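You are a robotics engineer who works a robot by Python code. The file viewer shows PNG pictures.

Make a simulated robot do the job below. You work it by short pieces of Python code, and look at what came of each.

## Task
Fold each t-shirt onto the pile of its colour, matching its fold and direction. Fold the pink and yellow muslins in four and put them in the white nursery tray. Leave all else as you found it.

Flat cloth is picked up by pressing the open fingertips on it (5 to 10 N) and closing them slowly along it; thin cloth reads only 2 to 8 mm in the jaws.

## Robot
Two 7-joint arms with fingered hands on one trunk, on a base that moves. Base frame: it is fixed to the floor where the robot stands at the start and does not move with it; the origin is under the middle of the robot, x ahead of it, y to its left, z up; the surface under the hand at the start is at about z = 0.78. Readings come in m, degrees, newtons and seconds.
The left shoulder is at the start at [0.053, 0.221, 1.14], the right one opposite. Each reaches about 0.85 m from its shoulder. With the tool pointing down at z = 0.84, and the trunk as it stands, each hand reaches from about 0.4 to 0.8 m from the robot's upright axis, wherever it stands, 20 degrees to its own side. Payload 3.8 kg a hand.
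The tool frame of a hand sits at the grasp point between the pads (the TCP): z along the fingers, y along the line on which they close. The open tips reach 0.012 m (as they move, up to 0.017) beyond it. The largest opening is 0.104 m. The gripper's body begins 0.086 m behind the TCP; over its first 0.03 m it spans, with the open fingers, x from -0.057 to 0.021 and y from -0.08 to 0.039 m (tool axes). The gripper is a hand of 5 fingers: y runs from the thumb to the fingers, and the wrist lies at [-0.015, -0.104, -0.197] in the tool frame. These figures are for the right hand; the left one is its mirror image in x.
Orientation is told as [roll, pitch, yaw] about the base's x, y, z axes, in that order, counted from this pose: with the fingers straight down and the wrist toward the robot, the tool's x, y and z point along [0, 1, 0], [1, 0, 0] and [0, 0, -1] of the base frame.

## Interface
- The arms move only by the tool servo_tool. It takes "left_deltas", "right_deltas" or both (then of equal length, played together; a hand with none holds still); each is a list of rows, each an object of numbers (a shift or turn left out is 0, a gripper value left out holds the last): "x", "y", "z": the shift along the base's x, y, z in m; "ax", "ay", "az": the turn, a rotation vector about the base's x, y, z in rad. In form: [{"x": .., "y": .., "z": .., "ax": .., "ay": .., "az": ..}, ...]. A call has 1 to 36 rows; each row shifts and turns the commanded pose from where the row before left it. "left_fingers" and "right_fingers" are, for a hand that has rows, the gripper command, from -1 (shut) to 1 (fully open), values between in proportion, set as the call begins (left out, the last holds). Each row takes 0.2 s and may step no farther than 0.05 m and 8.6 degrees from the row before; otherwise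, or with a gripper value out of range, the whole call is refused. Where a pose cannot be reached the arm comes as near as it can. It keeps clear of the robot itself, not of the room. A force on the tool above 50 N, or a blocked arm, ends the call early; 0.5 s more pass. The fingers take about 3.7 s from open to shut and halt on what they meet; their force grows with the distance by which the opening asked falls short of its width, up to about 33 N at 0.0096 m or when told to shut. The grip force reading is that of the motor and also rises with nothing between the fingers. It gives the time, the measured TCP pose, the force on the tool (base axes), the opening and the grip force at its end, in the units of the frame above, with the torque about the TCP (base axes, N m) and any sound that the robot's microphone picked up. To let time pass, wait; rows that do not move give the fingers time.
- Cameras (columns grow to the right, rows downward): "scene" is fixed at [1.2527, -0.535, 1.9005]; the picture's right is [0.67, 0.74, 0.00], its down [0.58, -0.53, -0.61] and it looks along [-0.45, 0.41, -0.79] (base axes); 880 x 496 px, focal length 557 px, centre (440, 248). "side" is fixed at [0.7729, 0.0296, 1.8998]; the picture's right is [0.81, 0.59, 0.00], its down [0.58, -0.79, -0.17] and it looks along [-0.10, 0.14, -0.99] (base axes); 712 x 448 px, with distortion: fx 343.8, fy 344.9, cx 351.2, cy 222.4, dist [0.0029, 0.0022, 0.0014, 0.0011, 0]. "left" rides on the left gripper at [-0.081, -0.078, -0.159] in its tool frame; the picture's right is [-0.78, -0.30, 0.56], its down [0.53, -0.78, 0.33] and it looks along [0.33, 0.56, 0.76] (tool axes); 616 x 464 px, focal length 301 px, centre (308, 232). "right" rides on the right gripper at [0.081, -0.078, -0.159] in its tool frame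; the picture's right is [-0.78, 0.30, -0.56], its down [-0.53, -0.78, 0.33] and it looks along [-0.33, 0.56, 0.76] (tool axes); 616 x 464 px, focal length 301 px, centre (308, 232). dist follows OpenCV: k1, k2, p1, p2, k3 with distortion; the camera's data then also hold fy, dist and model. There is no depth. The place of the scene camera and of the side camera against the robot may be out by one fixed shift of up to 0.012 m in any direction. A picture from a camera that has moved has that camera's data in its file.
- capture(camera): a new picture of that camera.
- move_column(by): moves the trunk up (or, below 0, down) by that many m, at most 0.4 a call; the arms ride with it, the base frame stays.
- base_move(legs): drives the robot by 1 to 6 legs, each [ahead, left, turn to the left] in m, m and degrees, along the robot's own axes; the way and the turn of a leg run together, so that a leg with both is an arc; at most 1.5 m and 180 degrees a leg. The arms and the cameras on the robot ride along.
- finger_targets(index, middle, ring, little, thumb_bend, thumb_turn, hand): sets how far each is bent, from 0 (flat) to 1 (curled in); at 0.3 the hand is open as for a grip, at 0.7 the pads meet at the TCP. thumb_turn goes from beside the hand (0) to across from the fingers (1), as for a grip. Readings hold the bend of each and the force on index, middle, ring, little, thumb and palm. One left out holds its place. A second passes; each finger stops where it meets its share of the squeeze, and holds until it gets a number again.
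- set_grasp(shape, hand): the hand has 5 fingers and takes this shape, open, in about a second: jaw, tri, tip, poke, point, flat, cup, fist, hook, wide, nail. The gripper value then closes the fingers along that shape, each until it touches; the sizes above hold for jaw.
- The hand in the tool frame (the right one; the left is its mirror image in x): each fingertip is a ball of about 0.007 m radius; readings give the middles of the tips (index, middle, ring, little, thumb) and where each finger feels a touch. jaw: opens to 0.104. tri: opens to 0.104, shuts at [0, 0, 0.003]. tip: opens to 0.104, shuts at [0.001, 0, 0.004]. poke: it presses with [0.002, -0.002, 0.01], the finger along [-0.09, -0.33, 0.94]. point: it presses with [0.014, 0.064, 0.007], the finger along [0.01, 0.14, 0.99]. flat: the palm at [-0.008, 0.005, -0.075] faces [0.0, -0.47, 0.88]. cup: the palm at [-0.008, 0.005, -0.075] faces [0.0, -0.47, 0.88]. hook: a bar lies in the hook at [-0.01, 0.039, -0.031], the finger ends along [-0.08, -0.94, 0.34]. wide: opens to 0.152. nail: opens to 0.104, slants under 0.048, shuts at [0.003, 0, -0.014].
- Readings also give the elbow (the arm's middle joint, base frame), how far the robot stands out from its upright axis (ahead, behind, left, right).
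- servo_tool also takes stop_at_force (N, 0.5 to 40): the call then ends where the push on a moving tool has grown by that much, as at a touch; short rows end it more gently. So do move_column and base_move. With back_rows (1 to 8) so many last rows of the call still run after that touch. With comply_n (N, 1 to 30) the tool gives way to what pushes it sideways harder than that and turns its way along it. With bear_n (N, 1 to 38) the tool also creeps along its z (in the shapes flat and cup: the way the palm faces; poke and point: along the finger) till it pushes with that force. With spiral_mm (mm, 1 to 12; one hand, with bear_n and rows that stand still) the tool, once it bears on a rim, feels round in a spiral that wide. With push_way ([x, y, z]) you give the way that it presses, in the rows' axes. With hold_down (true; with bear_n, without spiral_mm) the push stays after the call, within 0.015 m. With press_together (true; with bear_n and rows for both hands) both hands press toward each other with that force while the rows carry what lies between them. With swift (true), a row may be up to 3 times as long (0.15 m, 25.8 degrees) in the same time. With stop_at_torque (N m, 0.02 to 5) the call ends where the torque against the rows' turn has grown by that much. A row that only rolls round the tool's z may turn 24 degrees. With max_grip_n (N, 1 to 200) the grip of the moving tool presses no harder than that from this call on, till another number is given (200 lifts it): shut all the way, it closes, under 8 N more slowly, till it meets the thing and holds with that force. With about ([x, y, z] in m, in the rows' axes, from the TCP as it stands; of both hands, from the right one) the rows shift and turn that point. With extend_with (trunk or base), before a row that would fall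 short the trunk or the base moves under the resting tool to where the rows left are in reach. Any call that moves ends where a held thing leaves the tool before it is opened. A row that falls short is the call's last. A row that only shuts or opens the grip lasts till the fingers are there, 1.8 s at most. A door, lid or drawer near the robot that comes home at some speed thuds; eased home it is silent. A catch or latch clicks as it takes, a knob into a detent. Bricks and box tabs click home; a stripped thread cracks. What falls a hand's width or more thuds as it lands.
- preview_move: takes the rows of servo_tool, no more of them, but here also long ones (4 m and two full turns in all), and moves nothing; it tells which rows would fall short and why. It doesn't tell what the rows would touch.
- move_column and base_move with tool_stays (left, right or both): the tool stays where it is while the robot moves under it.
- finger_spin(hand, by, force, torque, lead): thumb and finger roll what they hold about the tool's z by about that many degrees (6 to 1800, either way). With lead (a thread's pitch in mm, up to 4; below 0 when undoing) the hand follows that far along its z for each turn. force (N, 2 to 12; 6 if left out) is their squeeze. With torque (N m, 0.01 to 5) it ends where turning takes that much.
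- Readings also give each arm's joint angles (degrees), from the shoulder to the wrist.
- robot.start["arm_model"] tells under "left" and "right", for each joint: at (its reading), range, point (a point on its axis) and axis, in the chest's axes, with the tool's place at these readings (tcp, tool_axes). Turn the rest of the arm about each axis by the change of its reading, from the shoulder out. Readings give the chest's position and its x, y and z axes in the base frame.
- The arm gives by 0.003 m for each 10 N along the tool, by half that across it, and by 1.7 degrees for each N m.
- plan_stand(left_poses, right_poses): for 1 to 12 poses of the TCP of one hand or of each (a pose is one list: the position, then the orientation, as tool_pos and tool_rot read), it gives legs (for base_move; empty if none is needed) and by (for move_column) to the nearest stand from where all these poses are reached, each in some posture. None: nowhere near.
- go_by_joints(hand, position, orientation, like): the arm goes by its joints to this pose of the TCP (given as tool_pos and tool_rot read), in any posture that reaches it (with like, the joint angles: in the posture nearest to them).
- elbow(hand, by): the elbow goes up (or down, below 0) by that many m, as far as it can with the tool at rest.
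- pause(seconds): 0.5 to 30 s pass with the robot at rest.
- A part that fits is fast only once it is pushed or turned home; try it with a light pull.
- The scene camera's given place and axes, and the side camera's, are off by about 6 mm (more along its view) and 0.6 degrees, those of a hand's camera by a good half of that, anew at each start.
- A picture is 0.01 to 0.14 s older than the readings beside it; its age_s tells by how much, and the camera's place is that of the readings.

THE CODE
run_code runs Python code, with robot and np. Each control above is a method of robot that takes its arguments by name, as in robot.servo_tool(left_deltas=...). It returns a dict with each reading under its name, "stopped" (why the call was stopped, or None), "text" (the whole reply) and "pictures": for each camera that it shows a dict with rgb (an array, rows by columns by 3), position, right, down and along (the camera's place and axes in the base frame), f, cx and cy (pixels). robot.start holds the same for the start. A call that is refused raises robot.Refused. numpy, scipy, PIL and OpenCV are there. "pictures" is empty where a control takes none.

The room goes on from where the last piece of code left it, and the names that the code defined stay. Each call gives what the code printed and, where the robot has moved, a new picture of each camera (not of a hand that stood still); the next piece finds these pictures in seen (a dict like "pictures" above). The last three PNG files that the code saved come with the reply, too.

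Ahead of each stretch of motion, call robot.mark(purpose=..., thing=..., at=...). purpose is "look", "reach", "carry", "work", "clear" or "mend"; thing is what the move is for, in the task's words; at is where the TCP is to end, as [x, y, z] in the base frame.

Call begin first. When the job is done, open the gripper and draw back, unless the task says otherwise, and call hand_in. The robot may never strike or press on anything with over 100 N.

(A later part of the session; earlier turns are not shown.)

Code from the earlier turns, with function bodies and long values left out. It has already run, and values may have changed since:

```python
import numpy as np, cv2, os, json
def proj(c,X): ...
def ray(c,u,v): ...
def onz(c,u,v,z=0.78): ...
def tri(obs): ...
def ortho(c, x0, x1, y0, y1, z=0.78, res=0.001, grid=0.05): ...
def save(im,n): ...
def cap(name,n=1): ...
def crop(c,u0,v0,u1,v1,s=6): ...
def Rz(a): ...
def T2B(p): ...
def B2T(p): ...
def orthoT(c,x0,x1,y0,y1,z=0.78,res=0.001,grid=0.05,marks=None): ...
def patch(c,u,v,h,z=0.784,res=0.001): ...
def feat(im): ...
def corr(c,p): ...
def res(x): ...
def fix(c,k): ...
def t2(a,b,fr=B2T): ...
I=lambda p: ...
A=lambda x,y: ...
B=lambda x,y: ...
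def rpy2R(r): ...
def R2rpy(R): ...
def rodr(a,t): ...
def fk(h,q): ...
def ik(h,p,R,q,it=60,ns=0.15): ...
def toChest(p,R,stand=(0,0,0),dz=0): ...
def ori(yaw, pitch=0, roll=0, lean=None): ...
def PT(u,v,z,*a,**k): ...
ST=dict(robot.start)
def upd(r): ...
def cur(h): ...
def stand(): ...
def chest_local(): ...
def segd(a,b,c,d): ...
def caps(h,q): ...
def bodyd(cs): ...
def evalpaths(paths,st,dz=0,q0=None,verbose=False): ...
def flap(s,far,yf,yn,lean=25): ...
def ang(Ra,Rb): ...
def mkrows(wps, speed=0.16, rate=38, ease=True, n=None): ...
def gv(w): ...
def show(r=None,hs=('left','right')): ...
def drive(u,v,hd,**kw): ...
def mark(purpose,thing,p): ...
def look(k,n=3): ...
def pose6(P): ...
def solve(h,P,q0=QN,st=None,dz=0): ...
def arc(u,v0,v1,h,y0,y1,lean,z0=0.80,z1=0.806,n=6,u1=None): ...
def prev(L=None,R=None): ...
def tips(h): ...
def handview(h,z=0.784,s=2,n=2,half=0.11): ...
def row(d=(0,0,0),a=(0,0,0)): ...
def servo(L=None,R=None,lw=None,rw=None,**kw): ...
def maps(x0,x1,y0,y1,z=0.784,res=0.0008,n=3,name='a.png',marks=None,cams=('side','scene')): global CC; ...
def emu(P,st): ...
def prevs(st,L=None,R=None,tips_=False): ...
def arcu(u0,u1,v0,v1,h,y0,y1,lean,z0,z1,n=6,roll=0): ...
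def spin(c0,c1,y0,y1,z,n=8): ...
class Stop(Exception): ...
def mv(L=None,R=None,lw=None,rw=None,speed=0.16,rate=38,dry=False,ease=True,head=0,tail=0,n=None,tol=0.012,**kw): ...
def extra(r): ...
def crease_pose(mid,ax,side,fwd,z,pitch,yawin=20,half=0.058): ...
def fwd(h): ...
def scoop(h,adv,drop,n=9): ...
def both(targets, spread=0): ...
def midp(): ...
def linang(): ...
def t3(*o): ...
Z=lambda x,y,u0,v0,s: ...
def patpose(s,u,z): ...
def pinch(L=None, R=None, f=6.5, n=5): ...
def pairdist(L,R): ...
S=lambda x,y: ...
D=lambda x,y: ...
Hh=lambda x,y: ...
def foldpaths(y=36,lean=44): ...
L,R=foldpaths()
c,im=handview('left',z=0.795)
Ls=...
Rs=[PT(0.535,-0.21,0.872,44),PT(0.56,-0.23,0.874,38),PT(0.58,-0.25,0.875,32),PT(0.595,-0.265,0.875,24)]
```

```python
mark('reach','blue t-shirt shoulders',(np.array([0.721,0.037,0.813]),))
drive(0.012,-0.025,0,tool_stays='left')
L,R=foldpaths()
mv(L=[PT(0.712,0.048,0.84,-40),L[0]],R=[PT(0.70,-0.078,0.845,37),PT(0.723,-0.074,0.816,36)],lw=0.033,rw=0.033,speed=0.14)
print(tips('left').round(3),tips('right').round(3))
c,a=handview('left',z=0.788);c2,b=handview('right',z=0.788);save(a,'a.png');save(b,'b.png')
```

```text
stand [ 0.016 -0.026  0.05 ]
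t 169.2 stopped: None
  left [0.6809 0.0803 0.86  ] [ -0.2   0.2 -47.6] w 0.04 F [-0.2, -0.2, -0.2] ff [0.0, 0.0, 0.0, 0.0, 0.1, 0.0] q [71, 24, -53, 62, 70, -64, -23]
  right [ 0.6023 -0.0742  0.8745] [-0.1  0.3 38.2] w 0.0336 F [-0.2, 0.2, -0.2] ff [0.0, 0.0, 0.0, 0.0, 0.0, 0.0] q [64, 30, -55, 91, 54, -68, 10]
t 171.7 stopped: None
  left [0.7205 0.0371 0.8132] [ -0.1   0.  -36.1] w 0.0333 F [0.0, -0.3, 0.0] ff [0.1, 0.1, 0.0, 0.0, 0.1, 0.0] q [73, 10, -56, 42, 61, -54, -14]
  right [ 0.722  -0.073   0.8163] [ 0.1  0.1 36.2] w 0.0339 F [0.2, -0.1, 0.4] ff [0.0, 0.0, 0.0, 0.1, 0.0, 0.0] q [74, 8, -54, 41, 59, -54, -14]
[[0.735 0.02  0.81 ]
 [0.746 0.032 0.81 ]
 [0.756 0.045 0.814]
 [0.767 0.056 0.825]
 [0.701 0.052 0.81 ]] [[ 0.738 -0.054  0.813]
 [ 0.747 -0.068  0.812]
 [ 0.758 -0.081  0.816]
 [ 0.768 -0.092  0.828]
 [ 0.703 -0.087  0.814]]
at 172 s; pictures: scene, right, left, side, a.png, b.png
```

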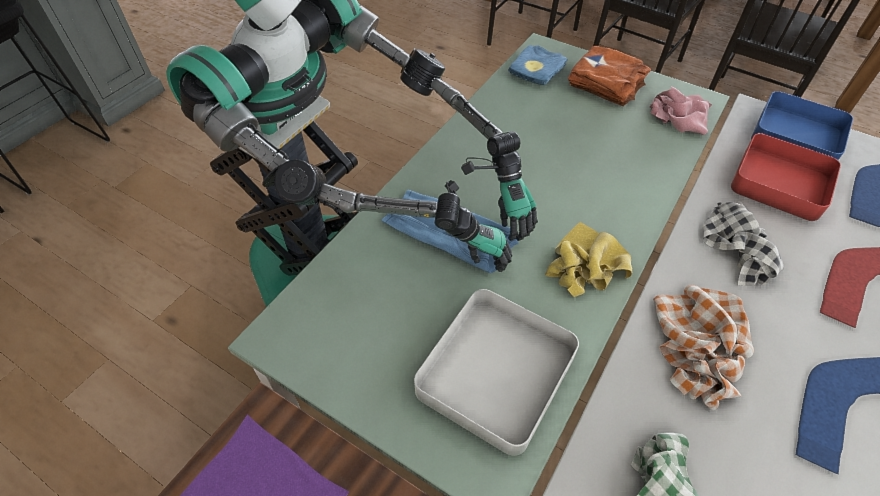

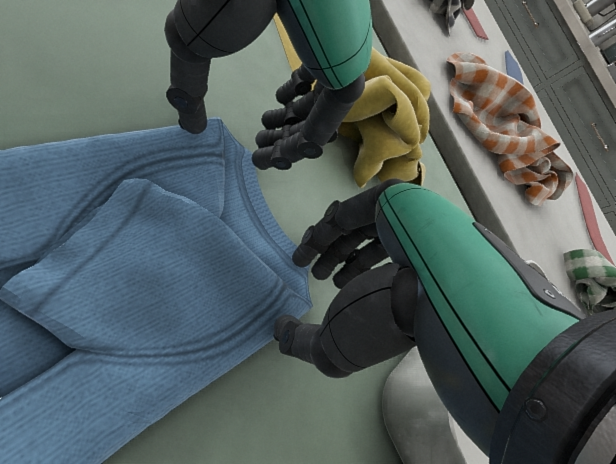

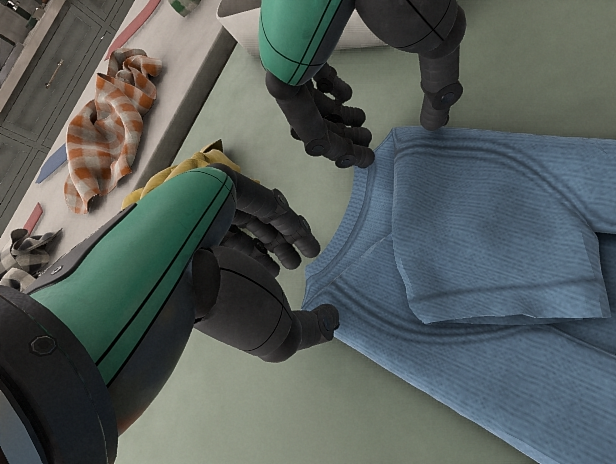

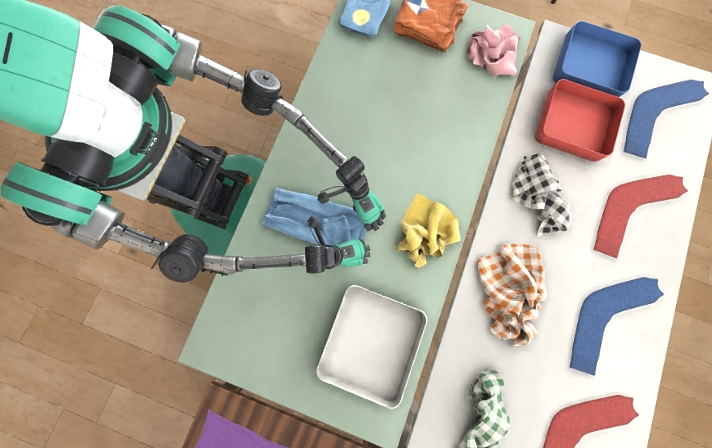

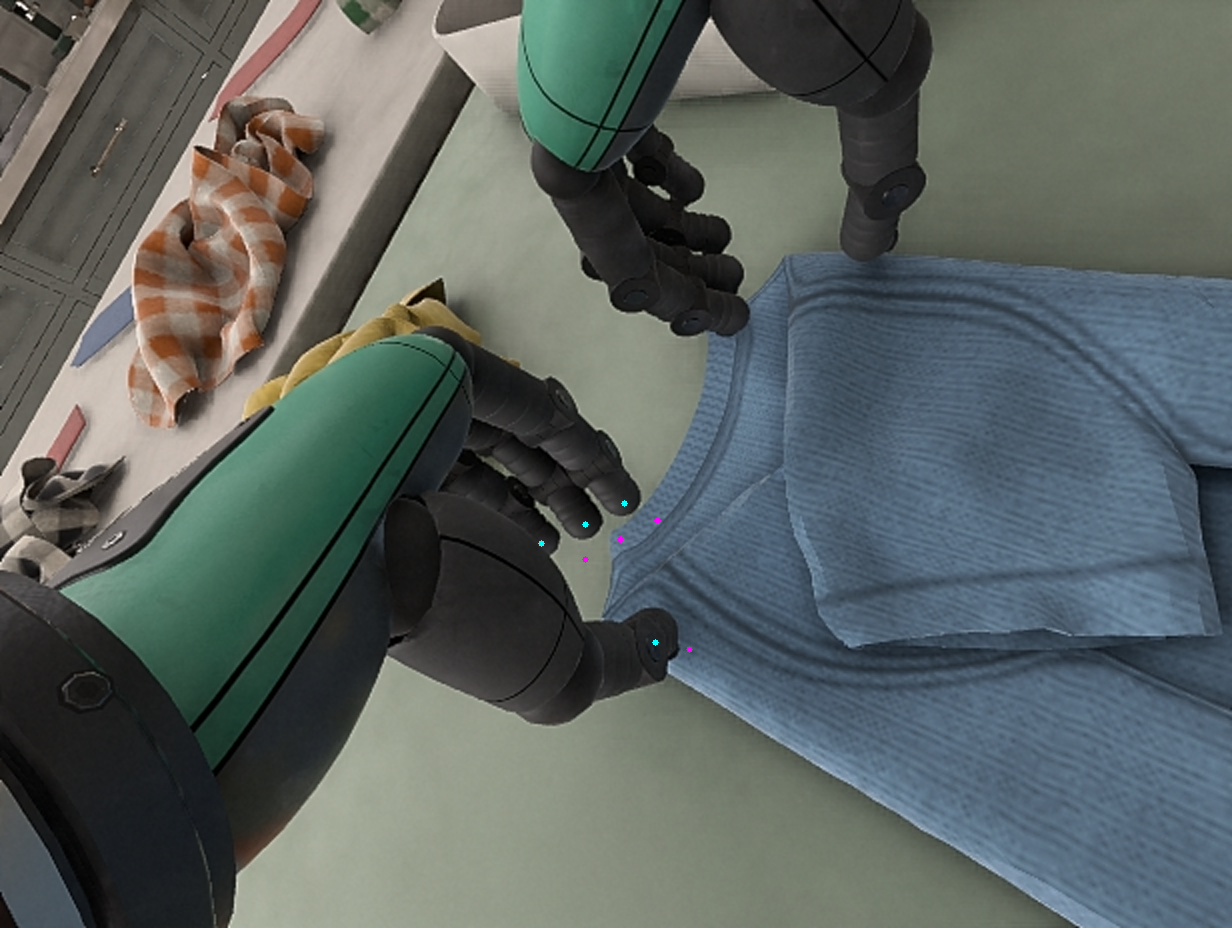

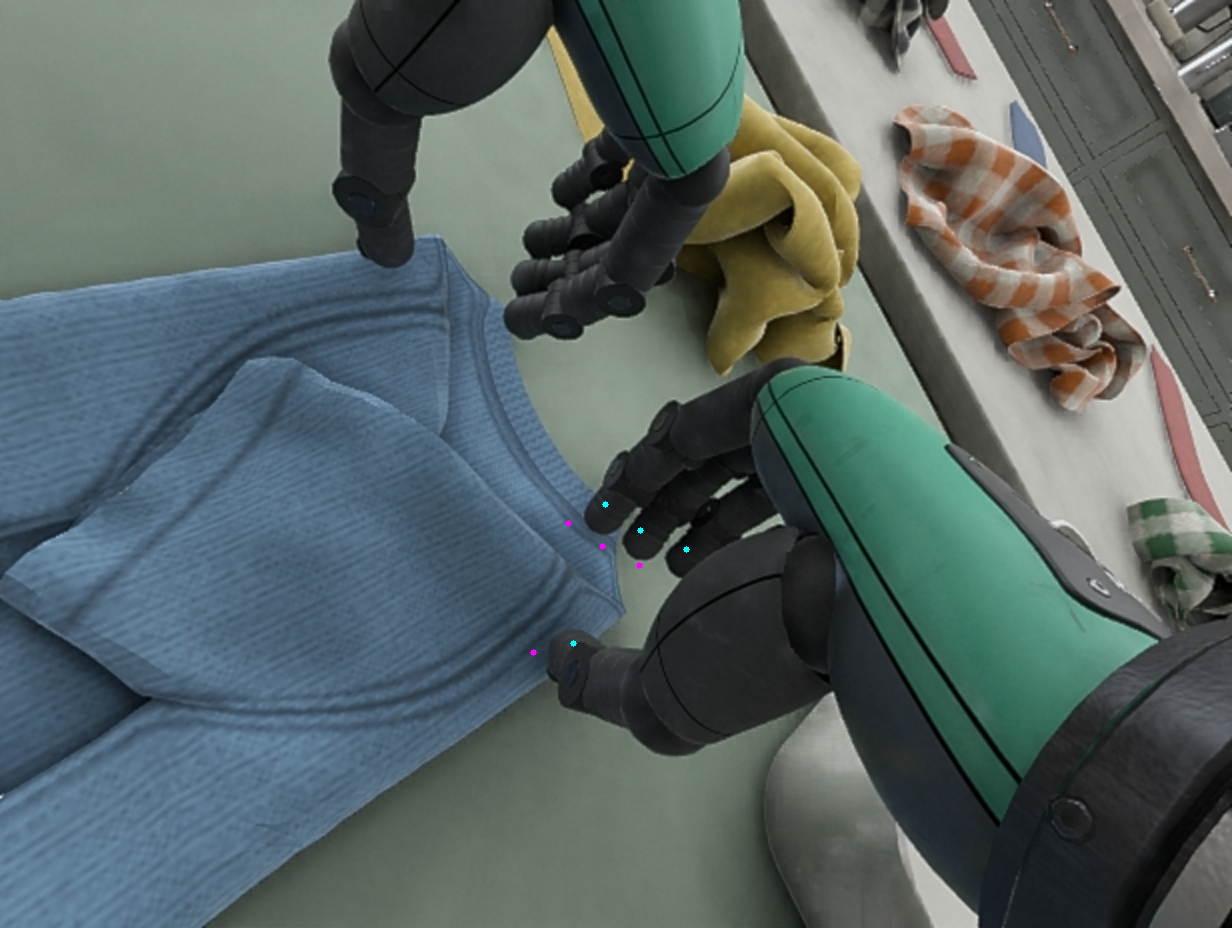

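```python
pinch(L=((0.0,-0.002,-0.013),-1),R=((0.001,0.003,-0.012),-1),f=6.5)
mark('work','blue t-shirt',(np.array([0.445,0.032,0.815]),))
pl,pr=cur('left')[0],cur('right')[0];print(pl,pr)
FL=arcu(pl[0],0.445,pl[1],0.030,0.09,-36,-36,44,pl[2],0.815);FR=arcu(pr[0],0.445,pr[1],-0.093,0.09,36,36,44,pr[2],0.818)
mv(L=[PT(pl[0]-0.005,pl[1],pl[2]+0.022,-36,lean=(-1,0,3)),FL[0]],R=[PT(pr[0]-0.005,pr[1],pr[2]+0.022,36,lean=(-1,0,3)),FR[0]],speed=0.09)
c,a=handview('left',z=0.788);c2,b=handview('right',z=0.788);save(a,'a.png');save(b,'b.png')
```

```text
t 173.0 stopped: None
  left [0.7199 0.0349 0.7933] [ -0.   -0.1 -36. ] w 0.0336 F [-0.1, 0.3, 6.2] ff [0.0, 0.0, 0.1, 0.0, 0.0, 0.0] q [72, 8, -55, 38, 61, -51, -17]
  right [ 0.7238 -0.0698  0.8003] [-0.   0.1 36.2] w 0.033 F [0.0, -0.5, 7.4] ff [0.0, 0.0, 0.0, 0.0, 0.0, 0.0] q [74, 6, -54, 36, 59, -52, -17]
t 174.9 stopped: None
  left [0.707  0.0437 0.7941] [  0.   -0.4 -36.3] w 0.0 F [2.4, -2.4, 8.7] ff [0.1, 0.0, 0.0, 0.0, 0.1, 0.0] q [70, 13, -56, 48, 59, -52, -13]
  right [ 0.7106 -0.078   0.8017] [-0.1 -0.5 35.9] w 0.0 F [1.1, 1.5, 8.3] ff [0.0, 0.1, 0.0, 0.1, 0.0, 0.0] q [70, 11, -54, 47, 57, -53, -12]
[0.7069838  0.04367926 0.7941    ] [ 0.71061692 -0.0779596   0.8017    ]
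t 177.2 stopped: None
  left [0.6895 0.045  0.8365] [  4.4  -5.7 -36. ] w 0.0 F [-0.2, -0.1, -0.2] ff [0.0, 0.0, 0.0, 0.0, 0.0, 0.0] q [66, 23, -56, 70, 51, -54, 0]
  right [ 0.6921 -0.0804  0.8434] [-4.1 -5.4 36.2] w 0.0 F [0.1, 0.3, 0.0] ff [0.0, 0.0, 0.1, 0.1, 0.0, 0.0] q [66, 21, -54, 69, 50, -55, -1]
at 178 s; pictures: scene, right, left, side, a.png, b.png
```

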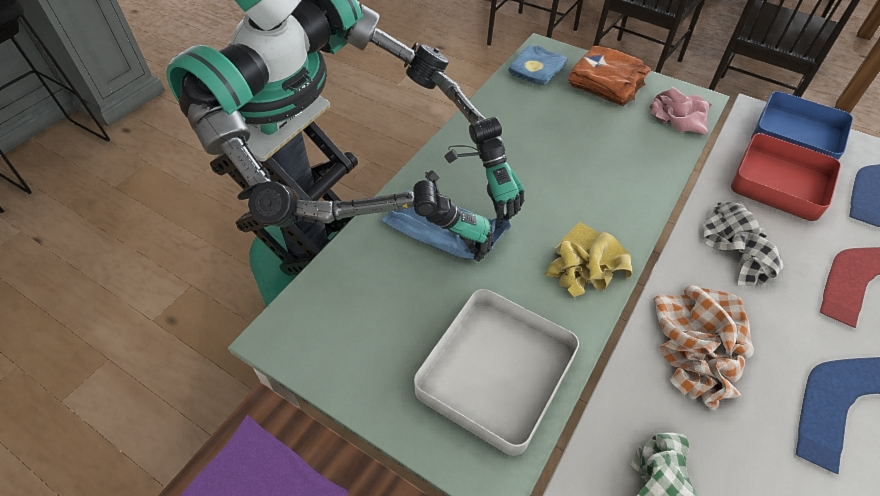

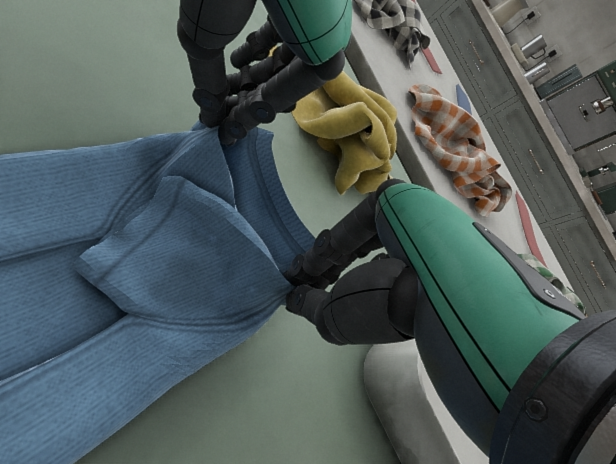

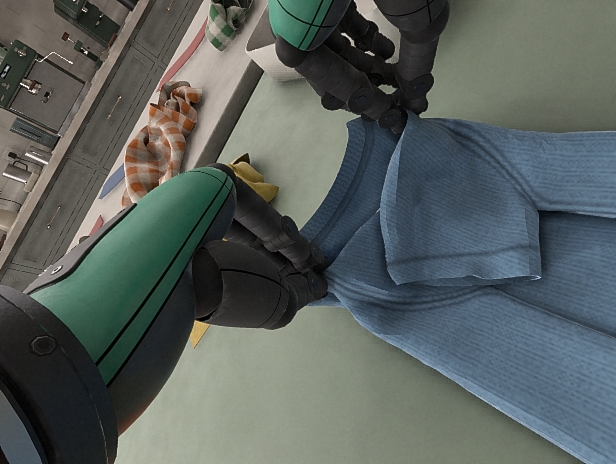

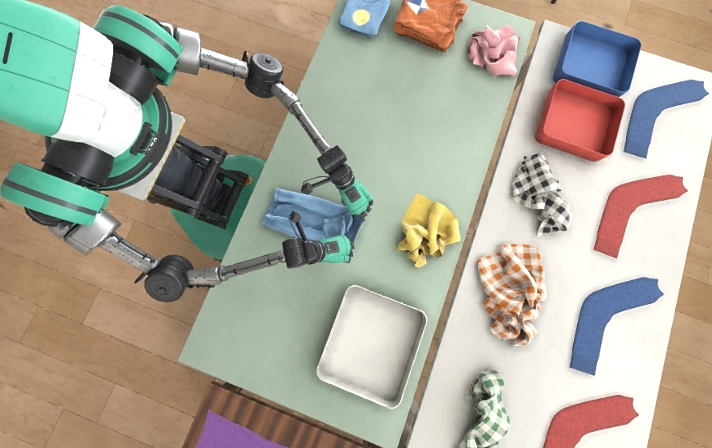

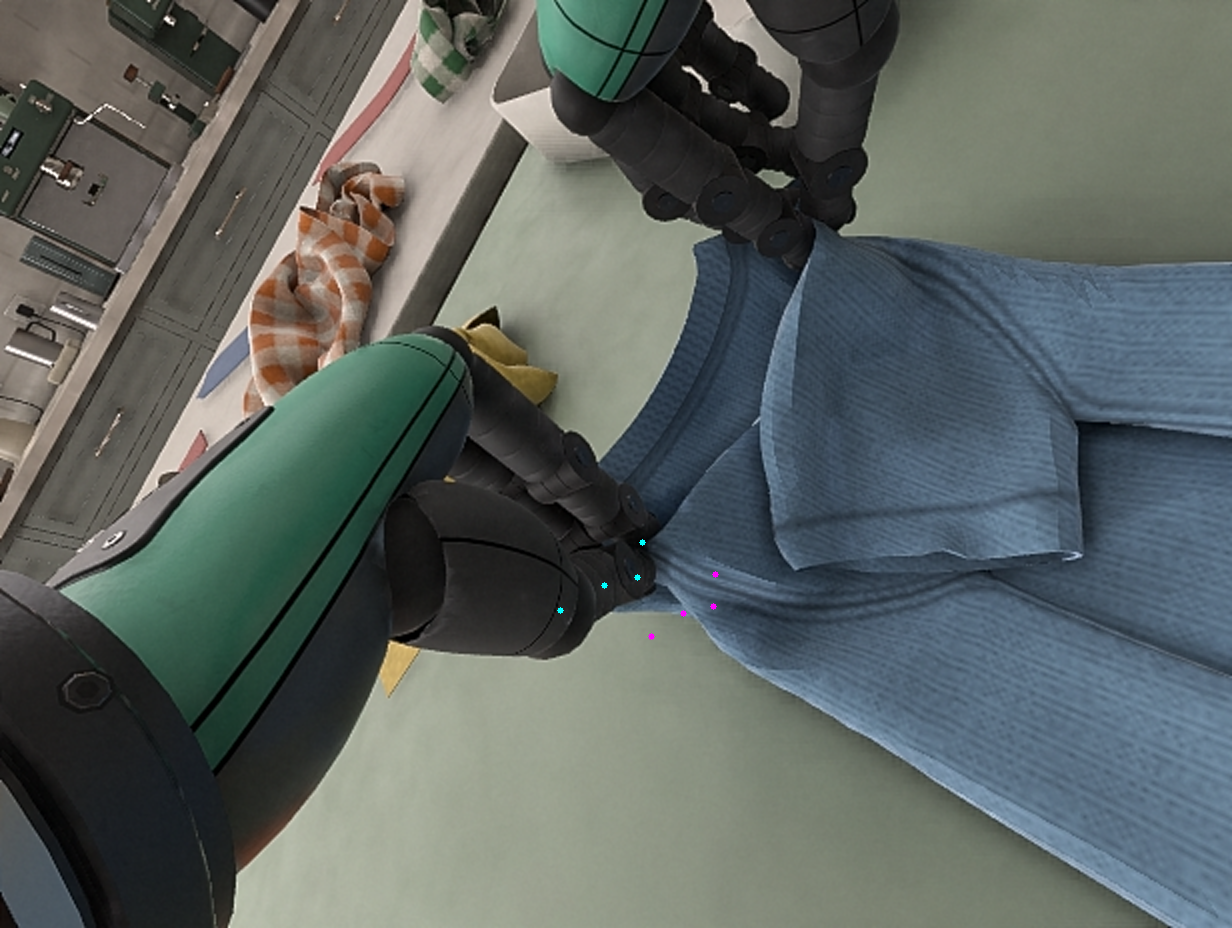

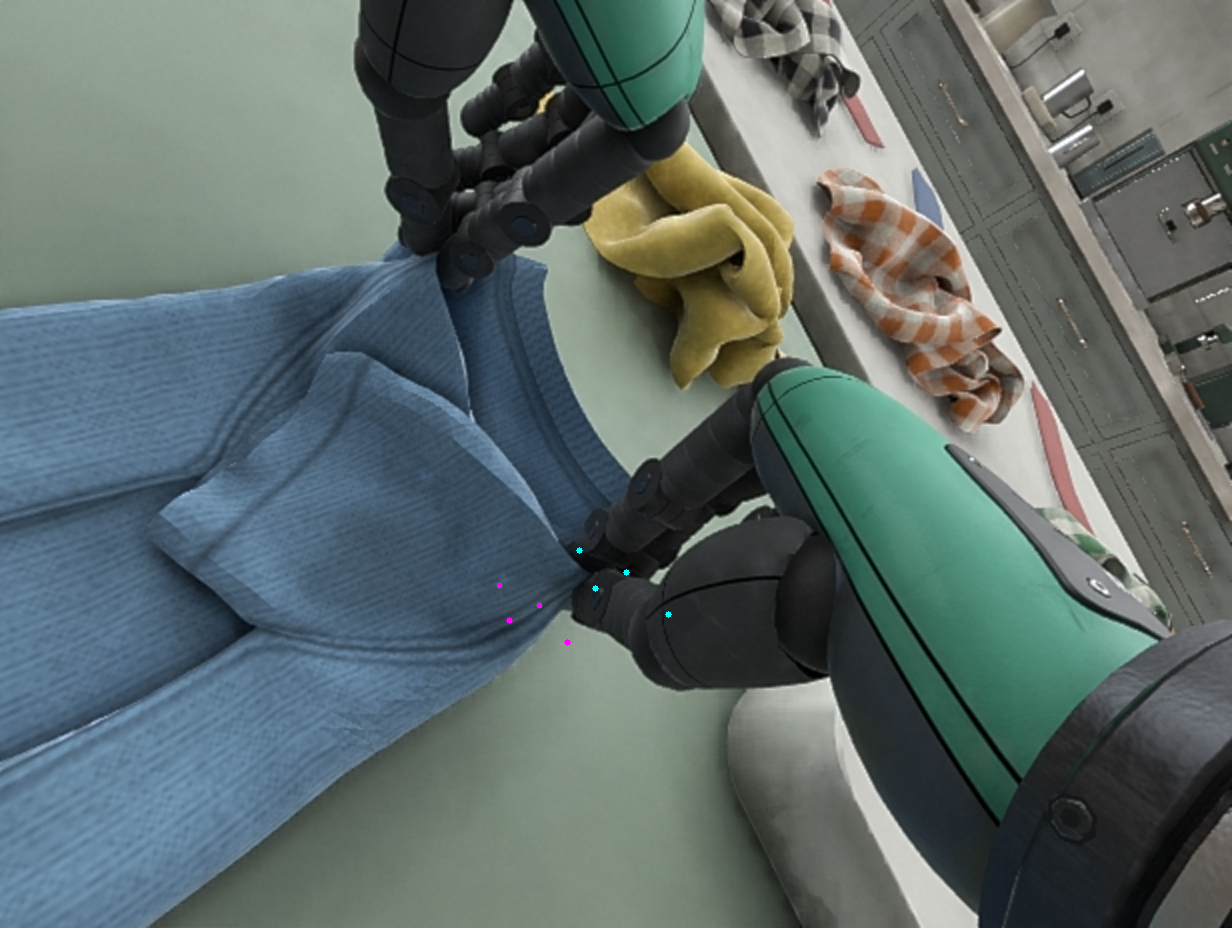

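```python
mv(L=FL[1:5],R=FR[1:5],speed=0.11)
c,a=handview('left',z=0.788);c2,b=handview('right',z=0.788);save(a,'a.png');save(b,'b.png')
CC={k:look(k,4) for k in('side','scene')}
save(np.hstack([crop(CC['scene'],350,140,510,280,6),crop(CC['side'],230,150,370,290,6)]),'c.png')
```

```text
t 184.5 stopped: None
  left [0.4617 0.031  0.8565] [ 23.7 -28.7 -42.1] w 0.0 F [0.1, 0.3, -0.8] ff [0.1, 0.0, 0.0, 0.0, 0.0, 0.1] q [28, 49, -58, 136, -16, -55, 42]
  right [ 0.4627 -0.0925  0.8598] [-23.8 -28.8  42.4] w 0.0 F [0.1, 0.1, 0.1] ff [0.0, 0.1, 0.0, 0.1, 0.0, 0.0] q [26, 53, -55, 137, -15, -52, 42]
at 185 s; pictures: scene, right, left, side, a.png, b.png, c.png
```

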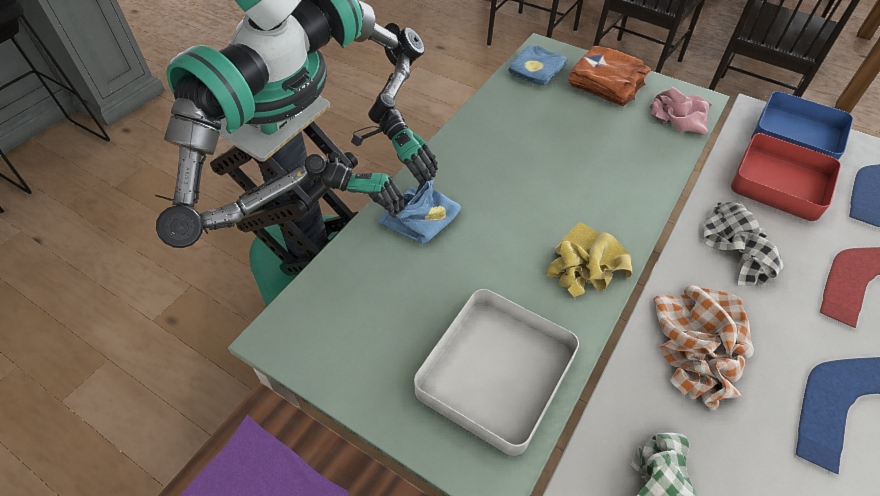

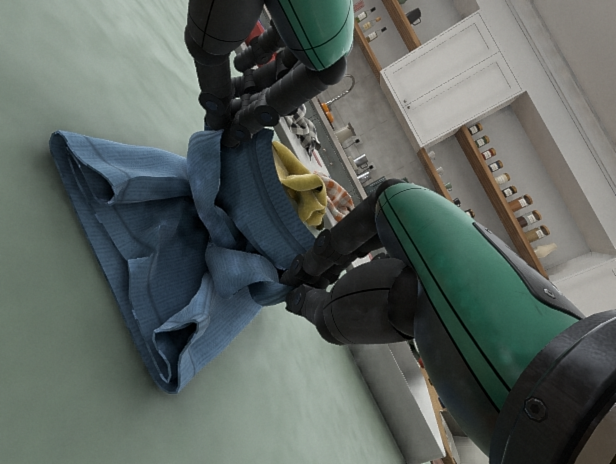

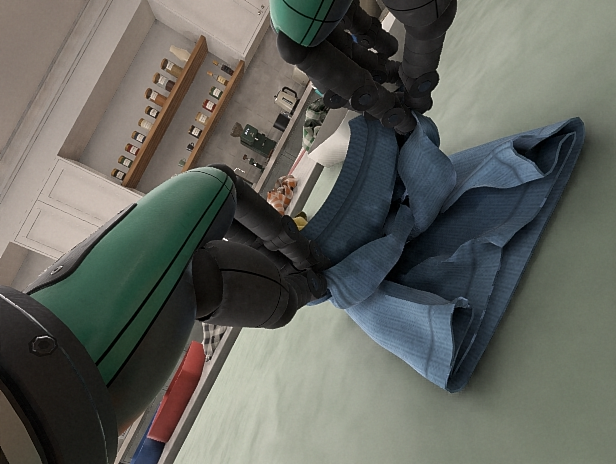

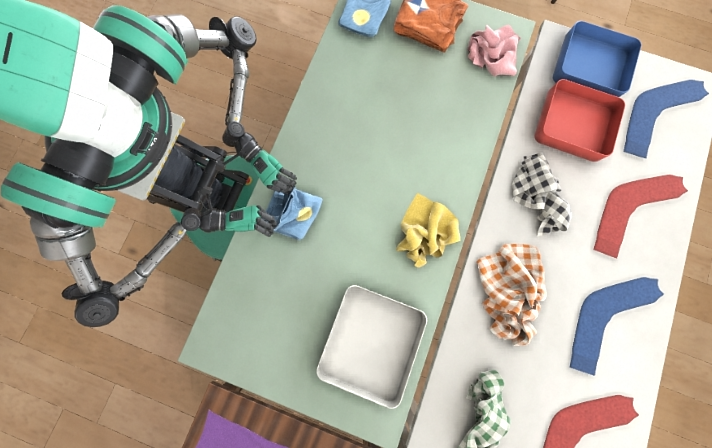

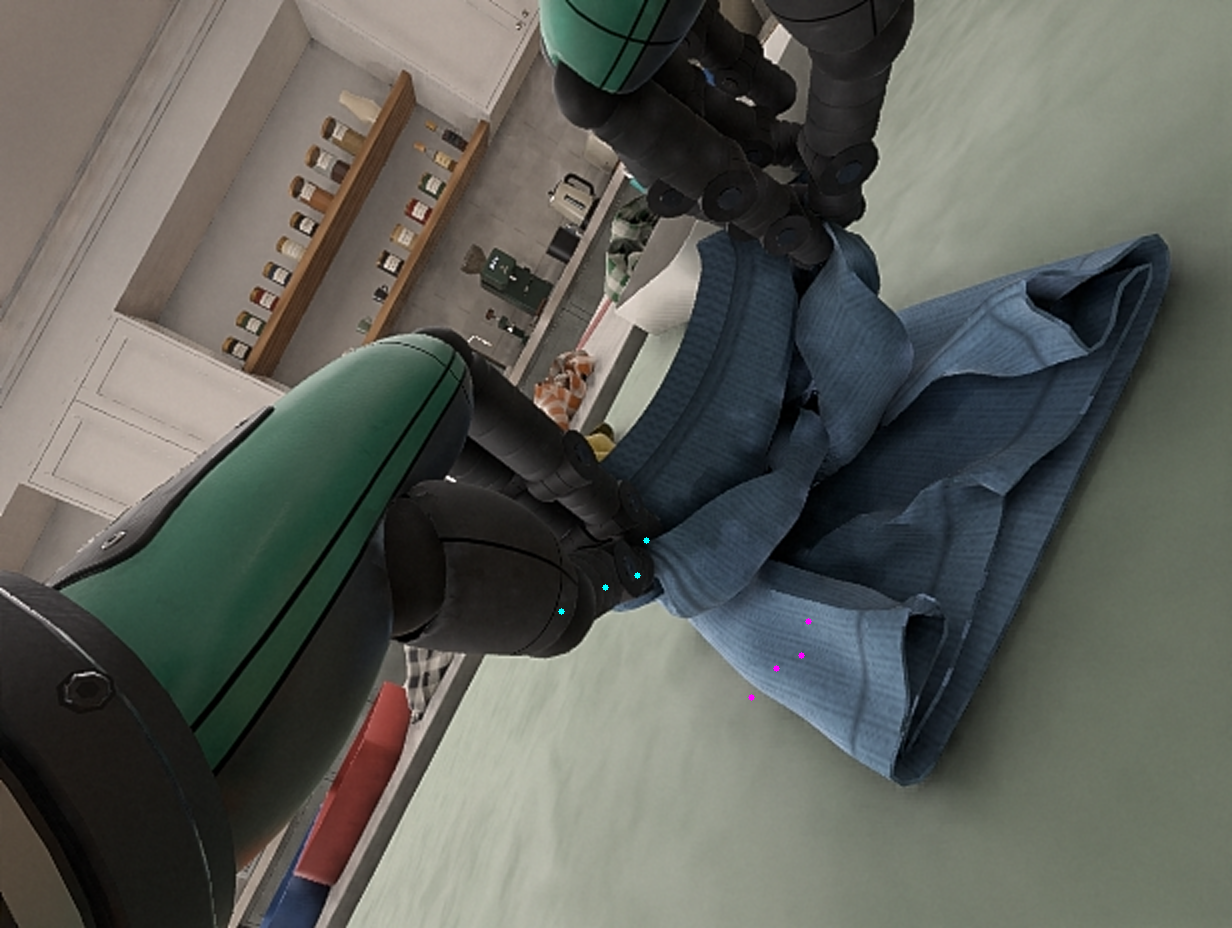

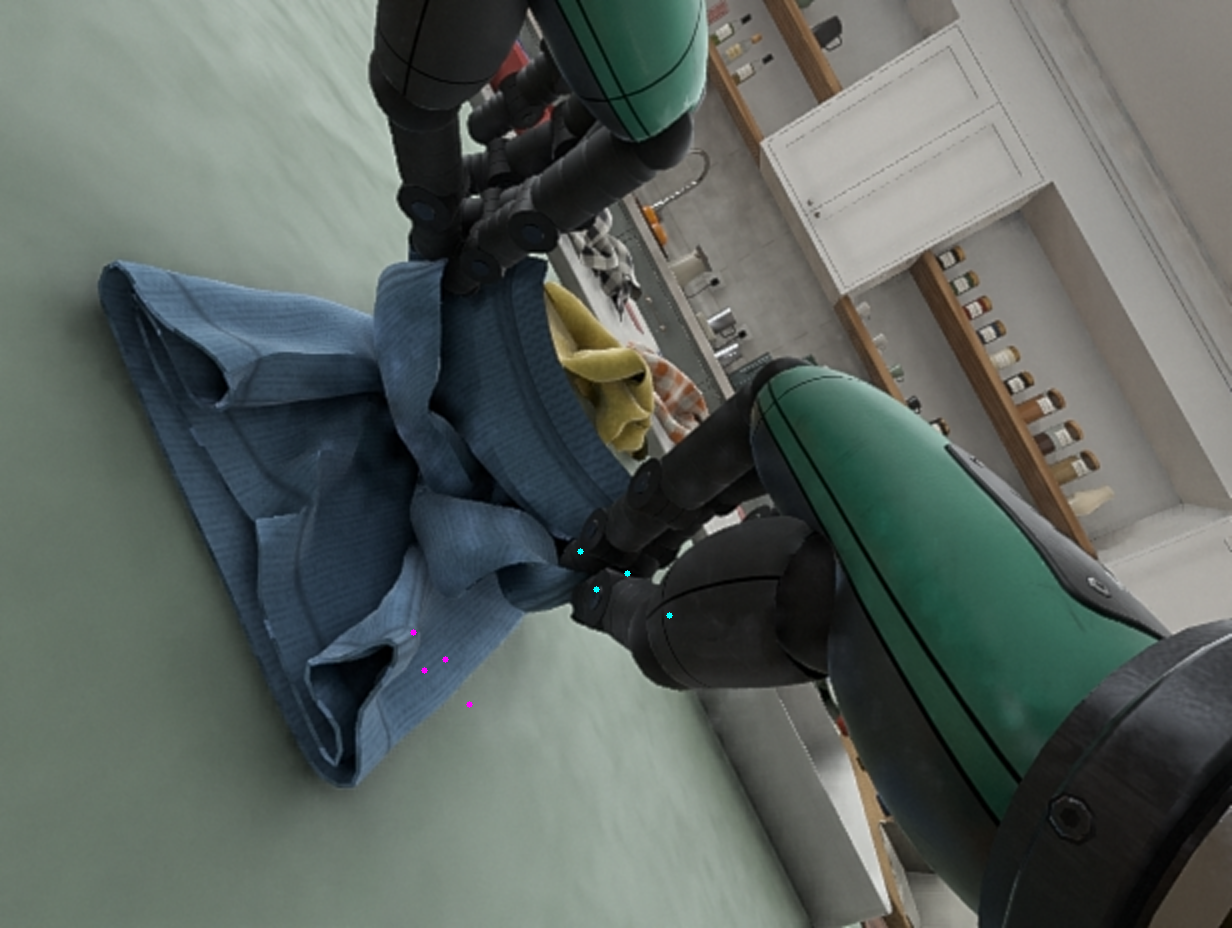

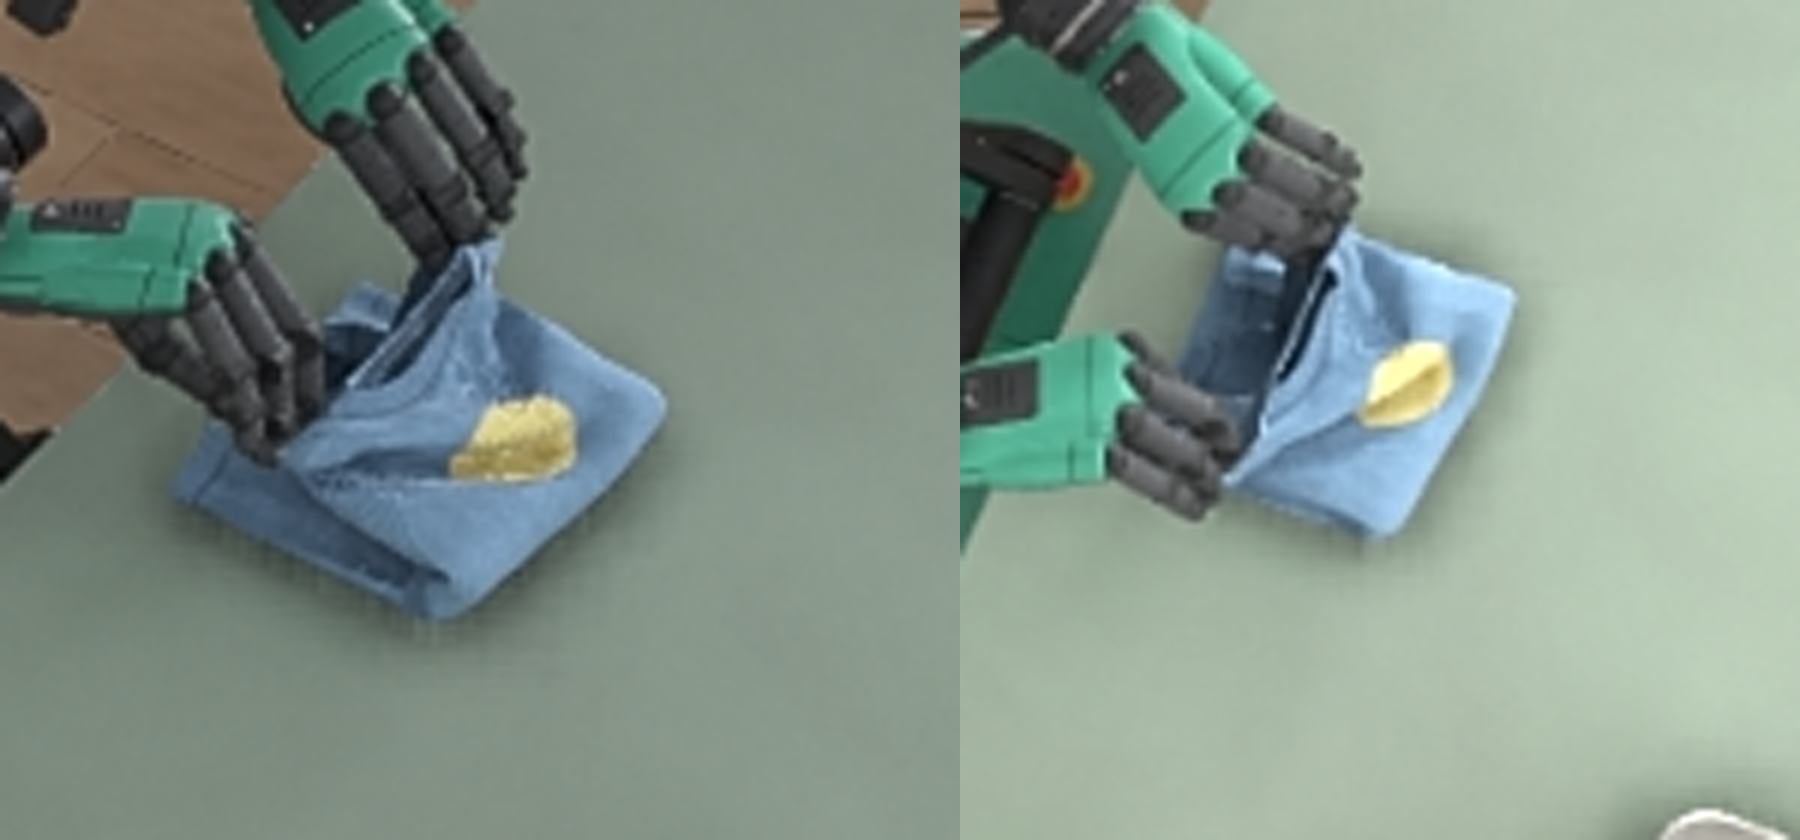

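```python
sc,sd=CC['scene'],CC['side']
S=lambda x,y:(sc,*Z(x,y,350,140,6));D=lambda x,y:(sd,*Z(x-960,y,230,150,6))
t3(S(666,400),D(1516,295));t3(S(440,615),D(1385,540))
t3(S(500,240),D(1348,228));
for P in((c,1165,240),(c,905,785),(c2,110,265),(c2,345,787)):print(B2T(onz(P[0],P[1]/2,P[2]/2,0.786)).round(3))
t3((c,700/2,242/2),(c2,630/2,470/2));
t3((c2,545/2,262/2),S(478,250))
save(np.hstack([orthoT(CC[k],0.36,0.66,-0.16,0.14,z=0.795,res=0.0005) for k in('side','scene')]),'a.png')
```

```text
[0.571 0.047 0.801] [[0.2, 0.0], [-0.1, 0.0]]
[ 0.551 -0.104  0.793] [[1.0, 0.2], [-0.8, 0.1]]
[0.488 0.037 0.866] [[-0.4, -0.1], [0.4, 0.0]]
[ 0.405 -0.111  0.786]
[0.404 0.043 0.786]
[0.416 0.047 0.786]
[ 0.415 -0.109  0.786]
[ 0.459 -0.068  0.883] [[0.7, 0.3], [0.7, -0.4]]
[0.493 0.014 0.882] [[-0.1, 0.7], [0.0, -0.2]]
at 185 s; pictures: a.png
```

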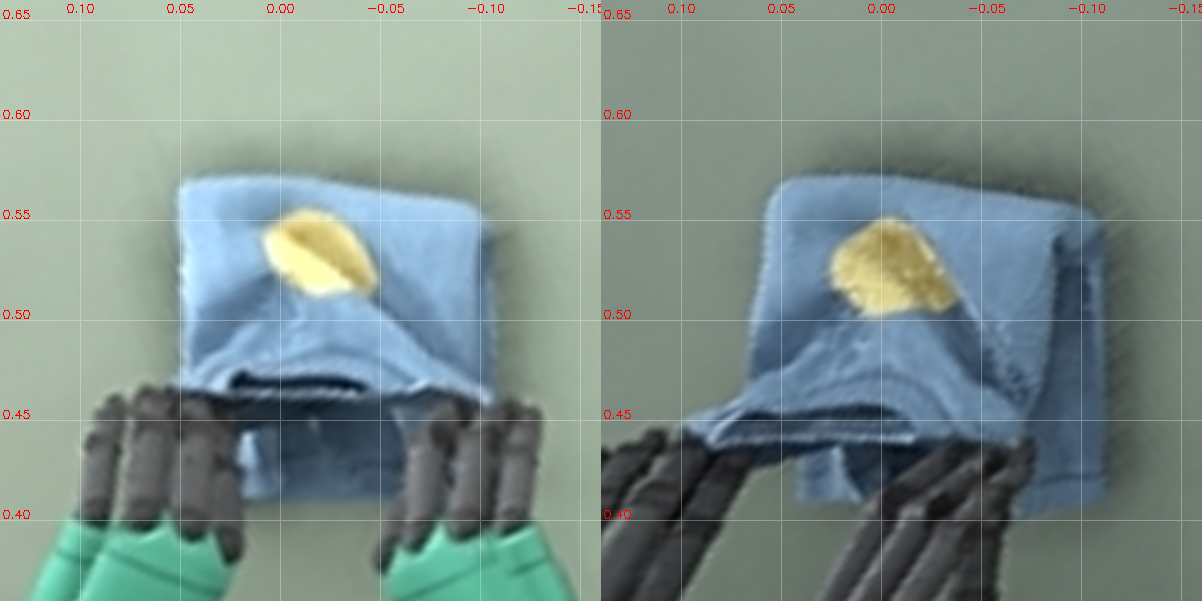

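```python
EL=PT(0.436,0.031,0.818,-36,lean=(-1,0,44));ER=PT(0.441,-0.094,0.821,36,lean=(-1,0,44))
WL=[(EL[0]+[-0.022,0.008,0.001],EL[1]),(EL[0]+[-0.042,0.03,0.006],EL[1]),PT(0.395,0.085,0.85,-36,lean=(-1,0,36))]
WR=[(ER[0]+[-0.022,-0.008,0.001],ER[1]),(ER[0]+[-0.045,-0.03,0.006],ER[1]),PT(0.395,-0.148,0.853,36,lean=(-1,0,36))]
if mv(L=[EL]+WL,R=[ER]+WR,dry=True):
    mv(L=[EL],R=[ER],speed=0.07)
    mark('clear','blue t-shirt',WL[-1])
    mv(L=WL,R=WR,lw=0.02,rw=0.02,speed=0.07,head=1)
    maps(0.34,0.66,-0.17,0.13,0.80,0.0005)
```

```text
rows 6 left hand would fall short: row 6 (row 6: joint 4 at its end (1 is at the shoulder); short by 0.014 m and 3.0 degrees; the last pose is in reach with the trunk moved by 0.05 m; with extend_with the robot looks for a place from which the rows are in reach)
right hand would fall short: row 5, 6 (row 5: joint 4 at its end (1 is at the shoulder); short by 0.008 m and 2.0 degrees; the last pose is in reach with the trunk moved by 0.05 m; with extend_with the robot looks for a place from which the rows are in reach)
at 185 s; pictures: scene, side
```

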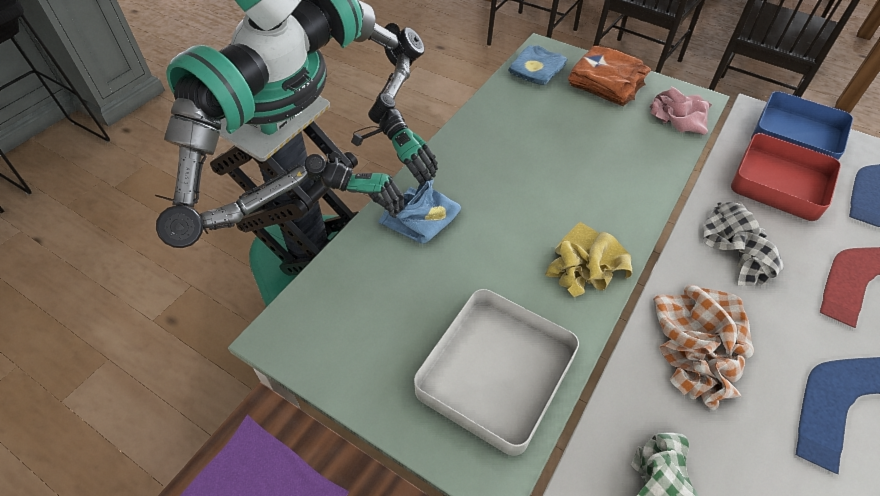

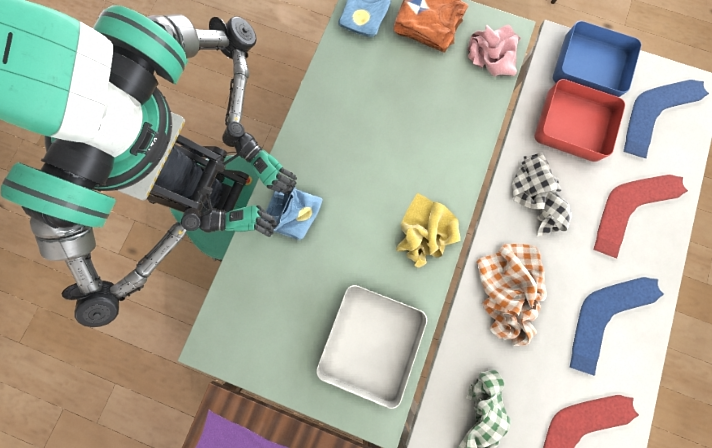

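```python
WL=[PT(0.416,0.039,0.819,-40,lean=(-1,0,44)),PT(0.400,0.066,0.823,-50,lean=(-1,0,40)),PT(0.405,0.10,0.85,-58,lean=(-1,0,20))]
WR=[PT(0.420,-0.102,0.822,41,lean=(-1,0,44)),PT(0.402,-0.130,0.826,52,lean=(-1,0,40)),PT(0.41,-0.165,0.853,60,lean=(-1,0,20))]
if mv(L=[EL]+WL,R=[ER]+WR,dry=True):
    mark('work','blue t-shirt',EL)
    mv(L=[EL],R=[ER],speed=0.07)
    mark('clear','blue t-shirt',WL[-1])
    mv(L=WL,R=WR,lw=0.02,rw=0.02,speed=0.07,head=1)
    maps(0.34,0.66,-0.17,0.13,0.80,0.0005)
```

```text
rows 8 every row is in reach
t 186.0 stopped: None
  left [0.4362 0.0306 0.8178] [ 29.4 -34.3 -45.6] w 0.0 F [-0.4, 0.8, -1.0] ff [0.0, 0.0, 0.1, 0.0, 0.0, 0.0] q [17, 50, -61, 132, -42, -48, 54]
  right [ 0.4414 -0.0934  0.821 ] [-29.4 -34.4  45.3] w 0.0 F [0.3, 0.3, 0.3] ff [0.0, 0.0, 0.0, 0.0, 0.0, 0.0] q [13, 52, -56, 133, -41, -45, 54]
t 189.2 stopped: None
  left [0.4054 0.0996 0.8497] [ 17.3 -10.4 -59.2] w 0.0176 F [-0.1, 0.2, -0.7] ff [0.0, 0.1, 0.1, 0.0, 0.0, 0.0] q [44, 76, -62, 142, 34, -39, 15]
  right [ 0.41   -0.1662  0.8529] [-18.   -9.8  61.8] w 0.0202 F [0.2, 0.0, -0.2] ff [0.1, 0.1, 0.1, 0.1, 0.0, 0.1] q [41, 81, -58, 141, 43, -35, 7]
at 189 s; pictures: scene, right, left, side, a.png
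```

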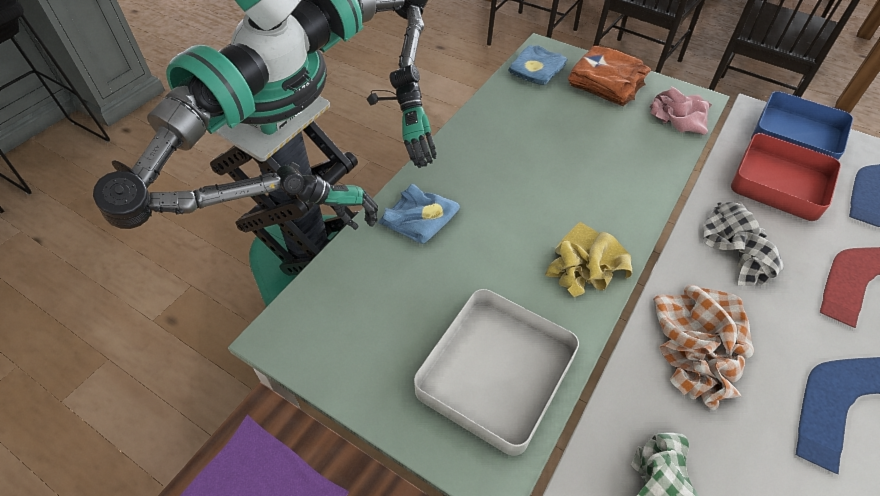

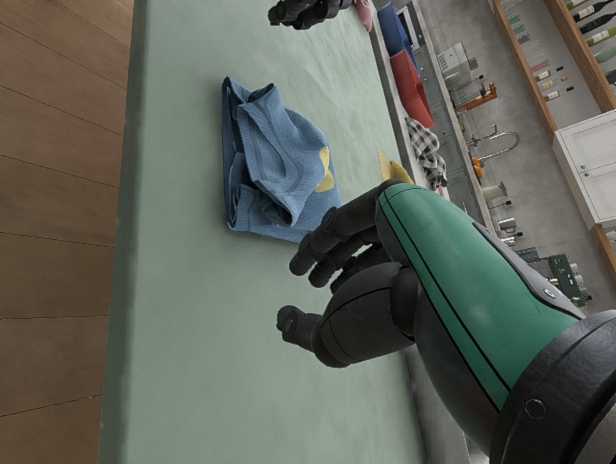

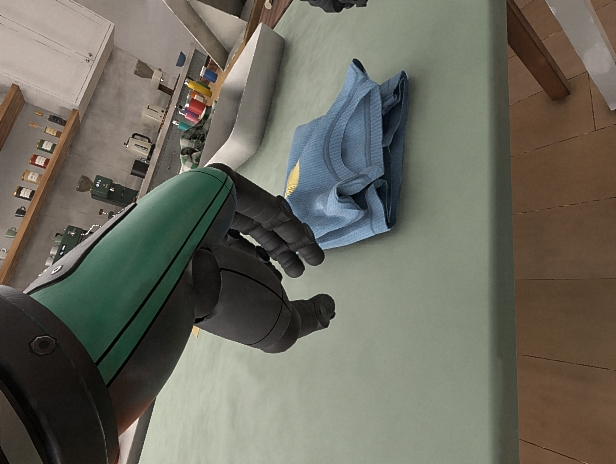

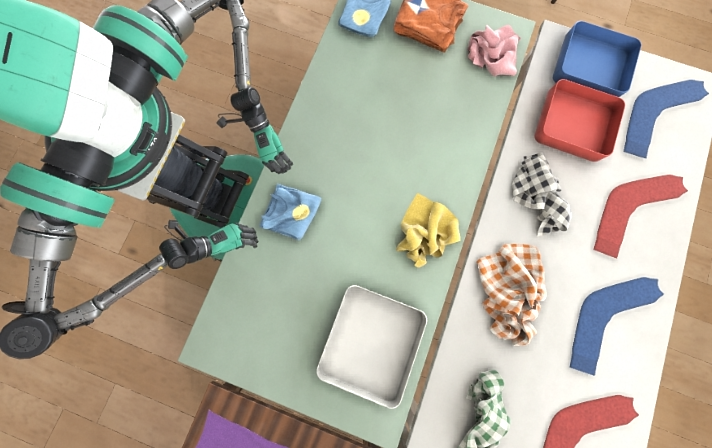

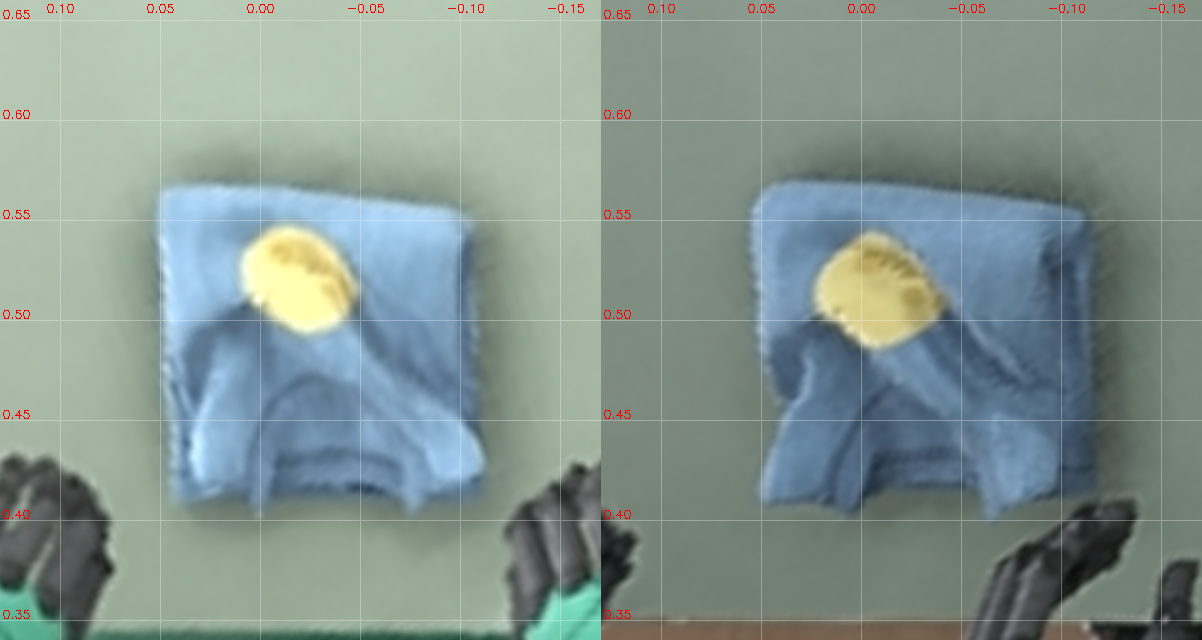

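```python
cl=look('left',3);cr=look('right',3)
save(np.hstack([crop(cl,265,45,425,265,5),crop(cr,200,50,360,270,5)]),'a.png')
sc,sd=CC['scene'],CC['side']
save(np.hstack([crop(sc,370,170,475,255,9),crop(sd,245,168,340,253,9)]),'b.png')
print(ST['stands out'] if 'stands out' in ST else [k for k in ST])
```

```text
[0.45, 0.36, 0.57, 0.57]
at 189 s; pictures: a.png, b.png
```

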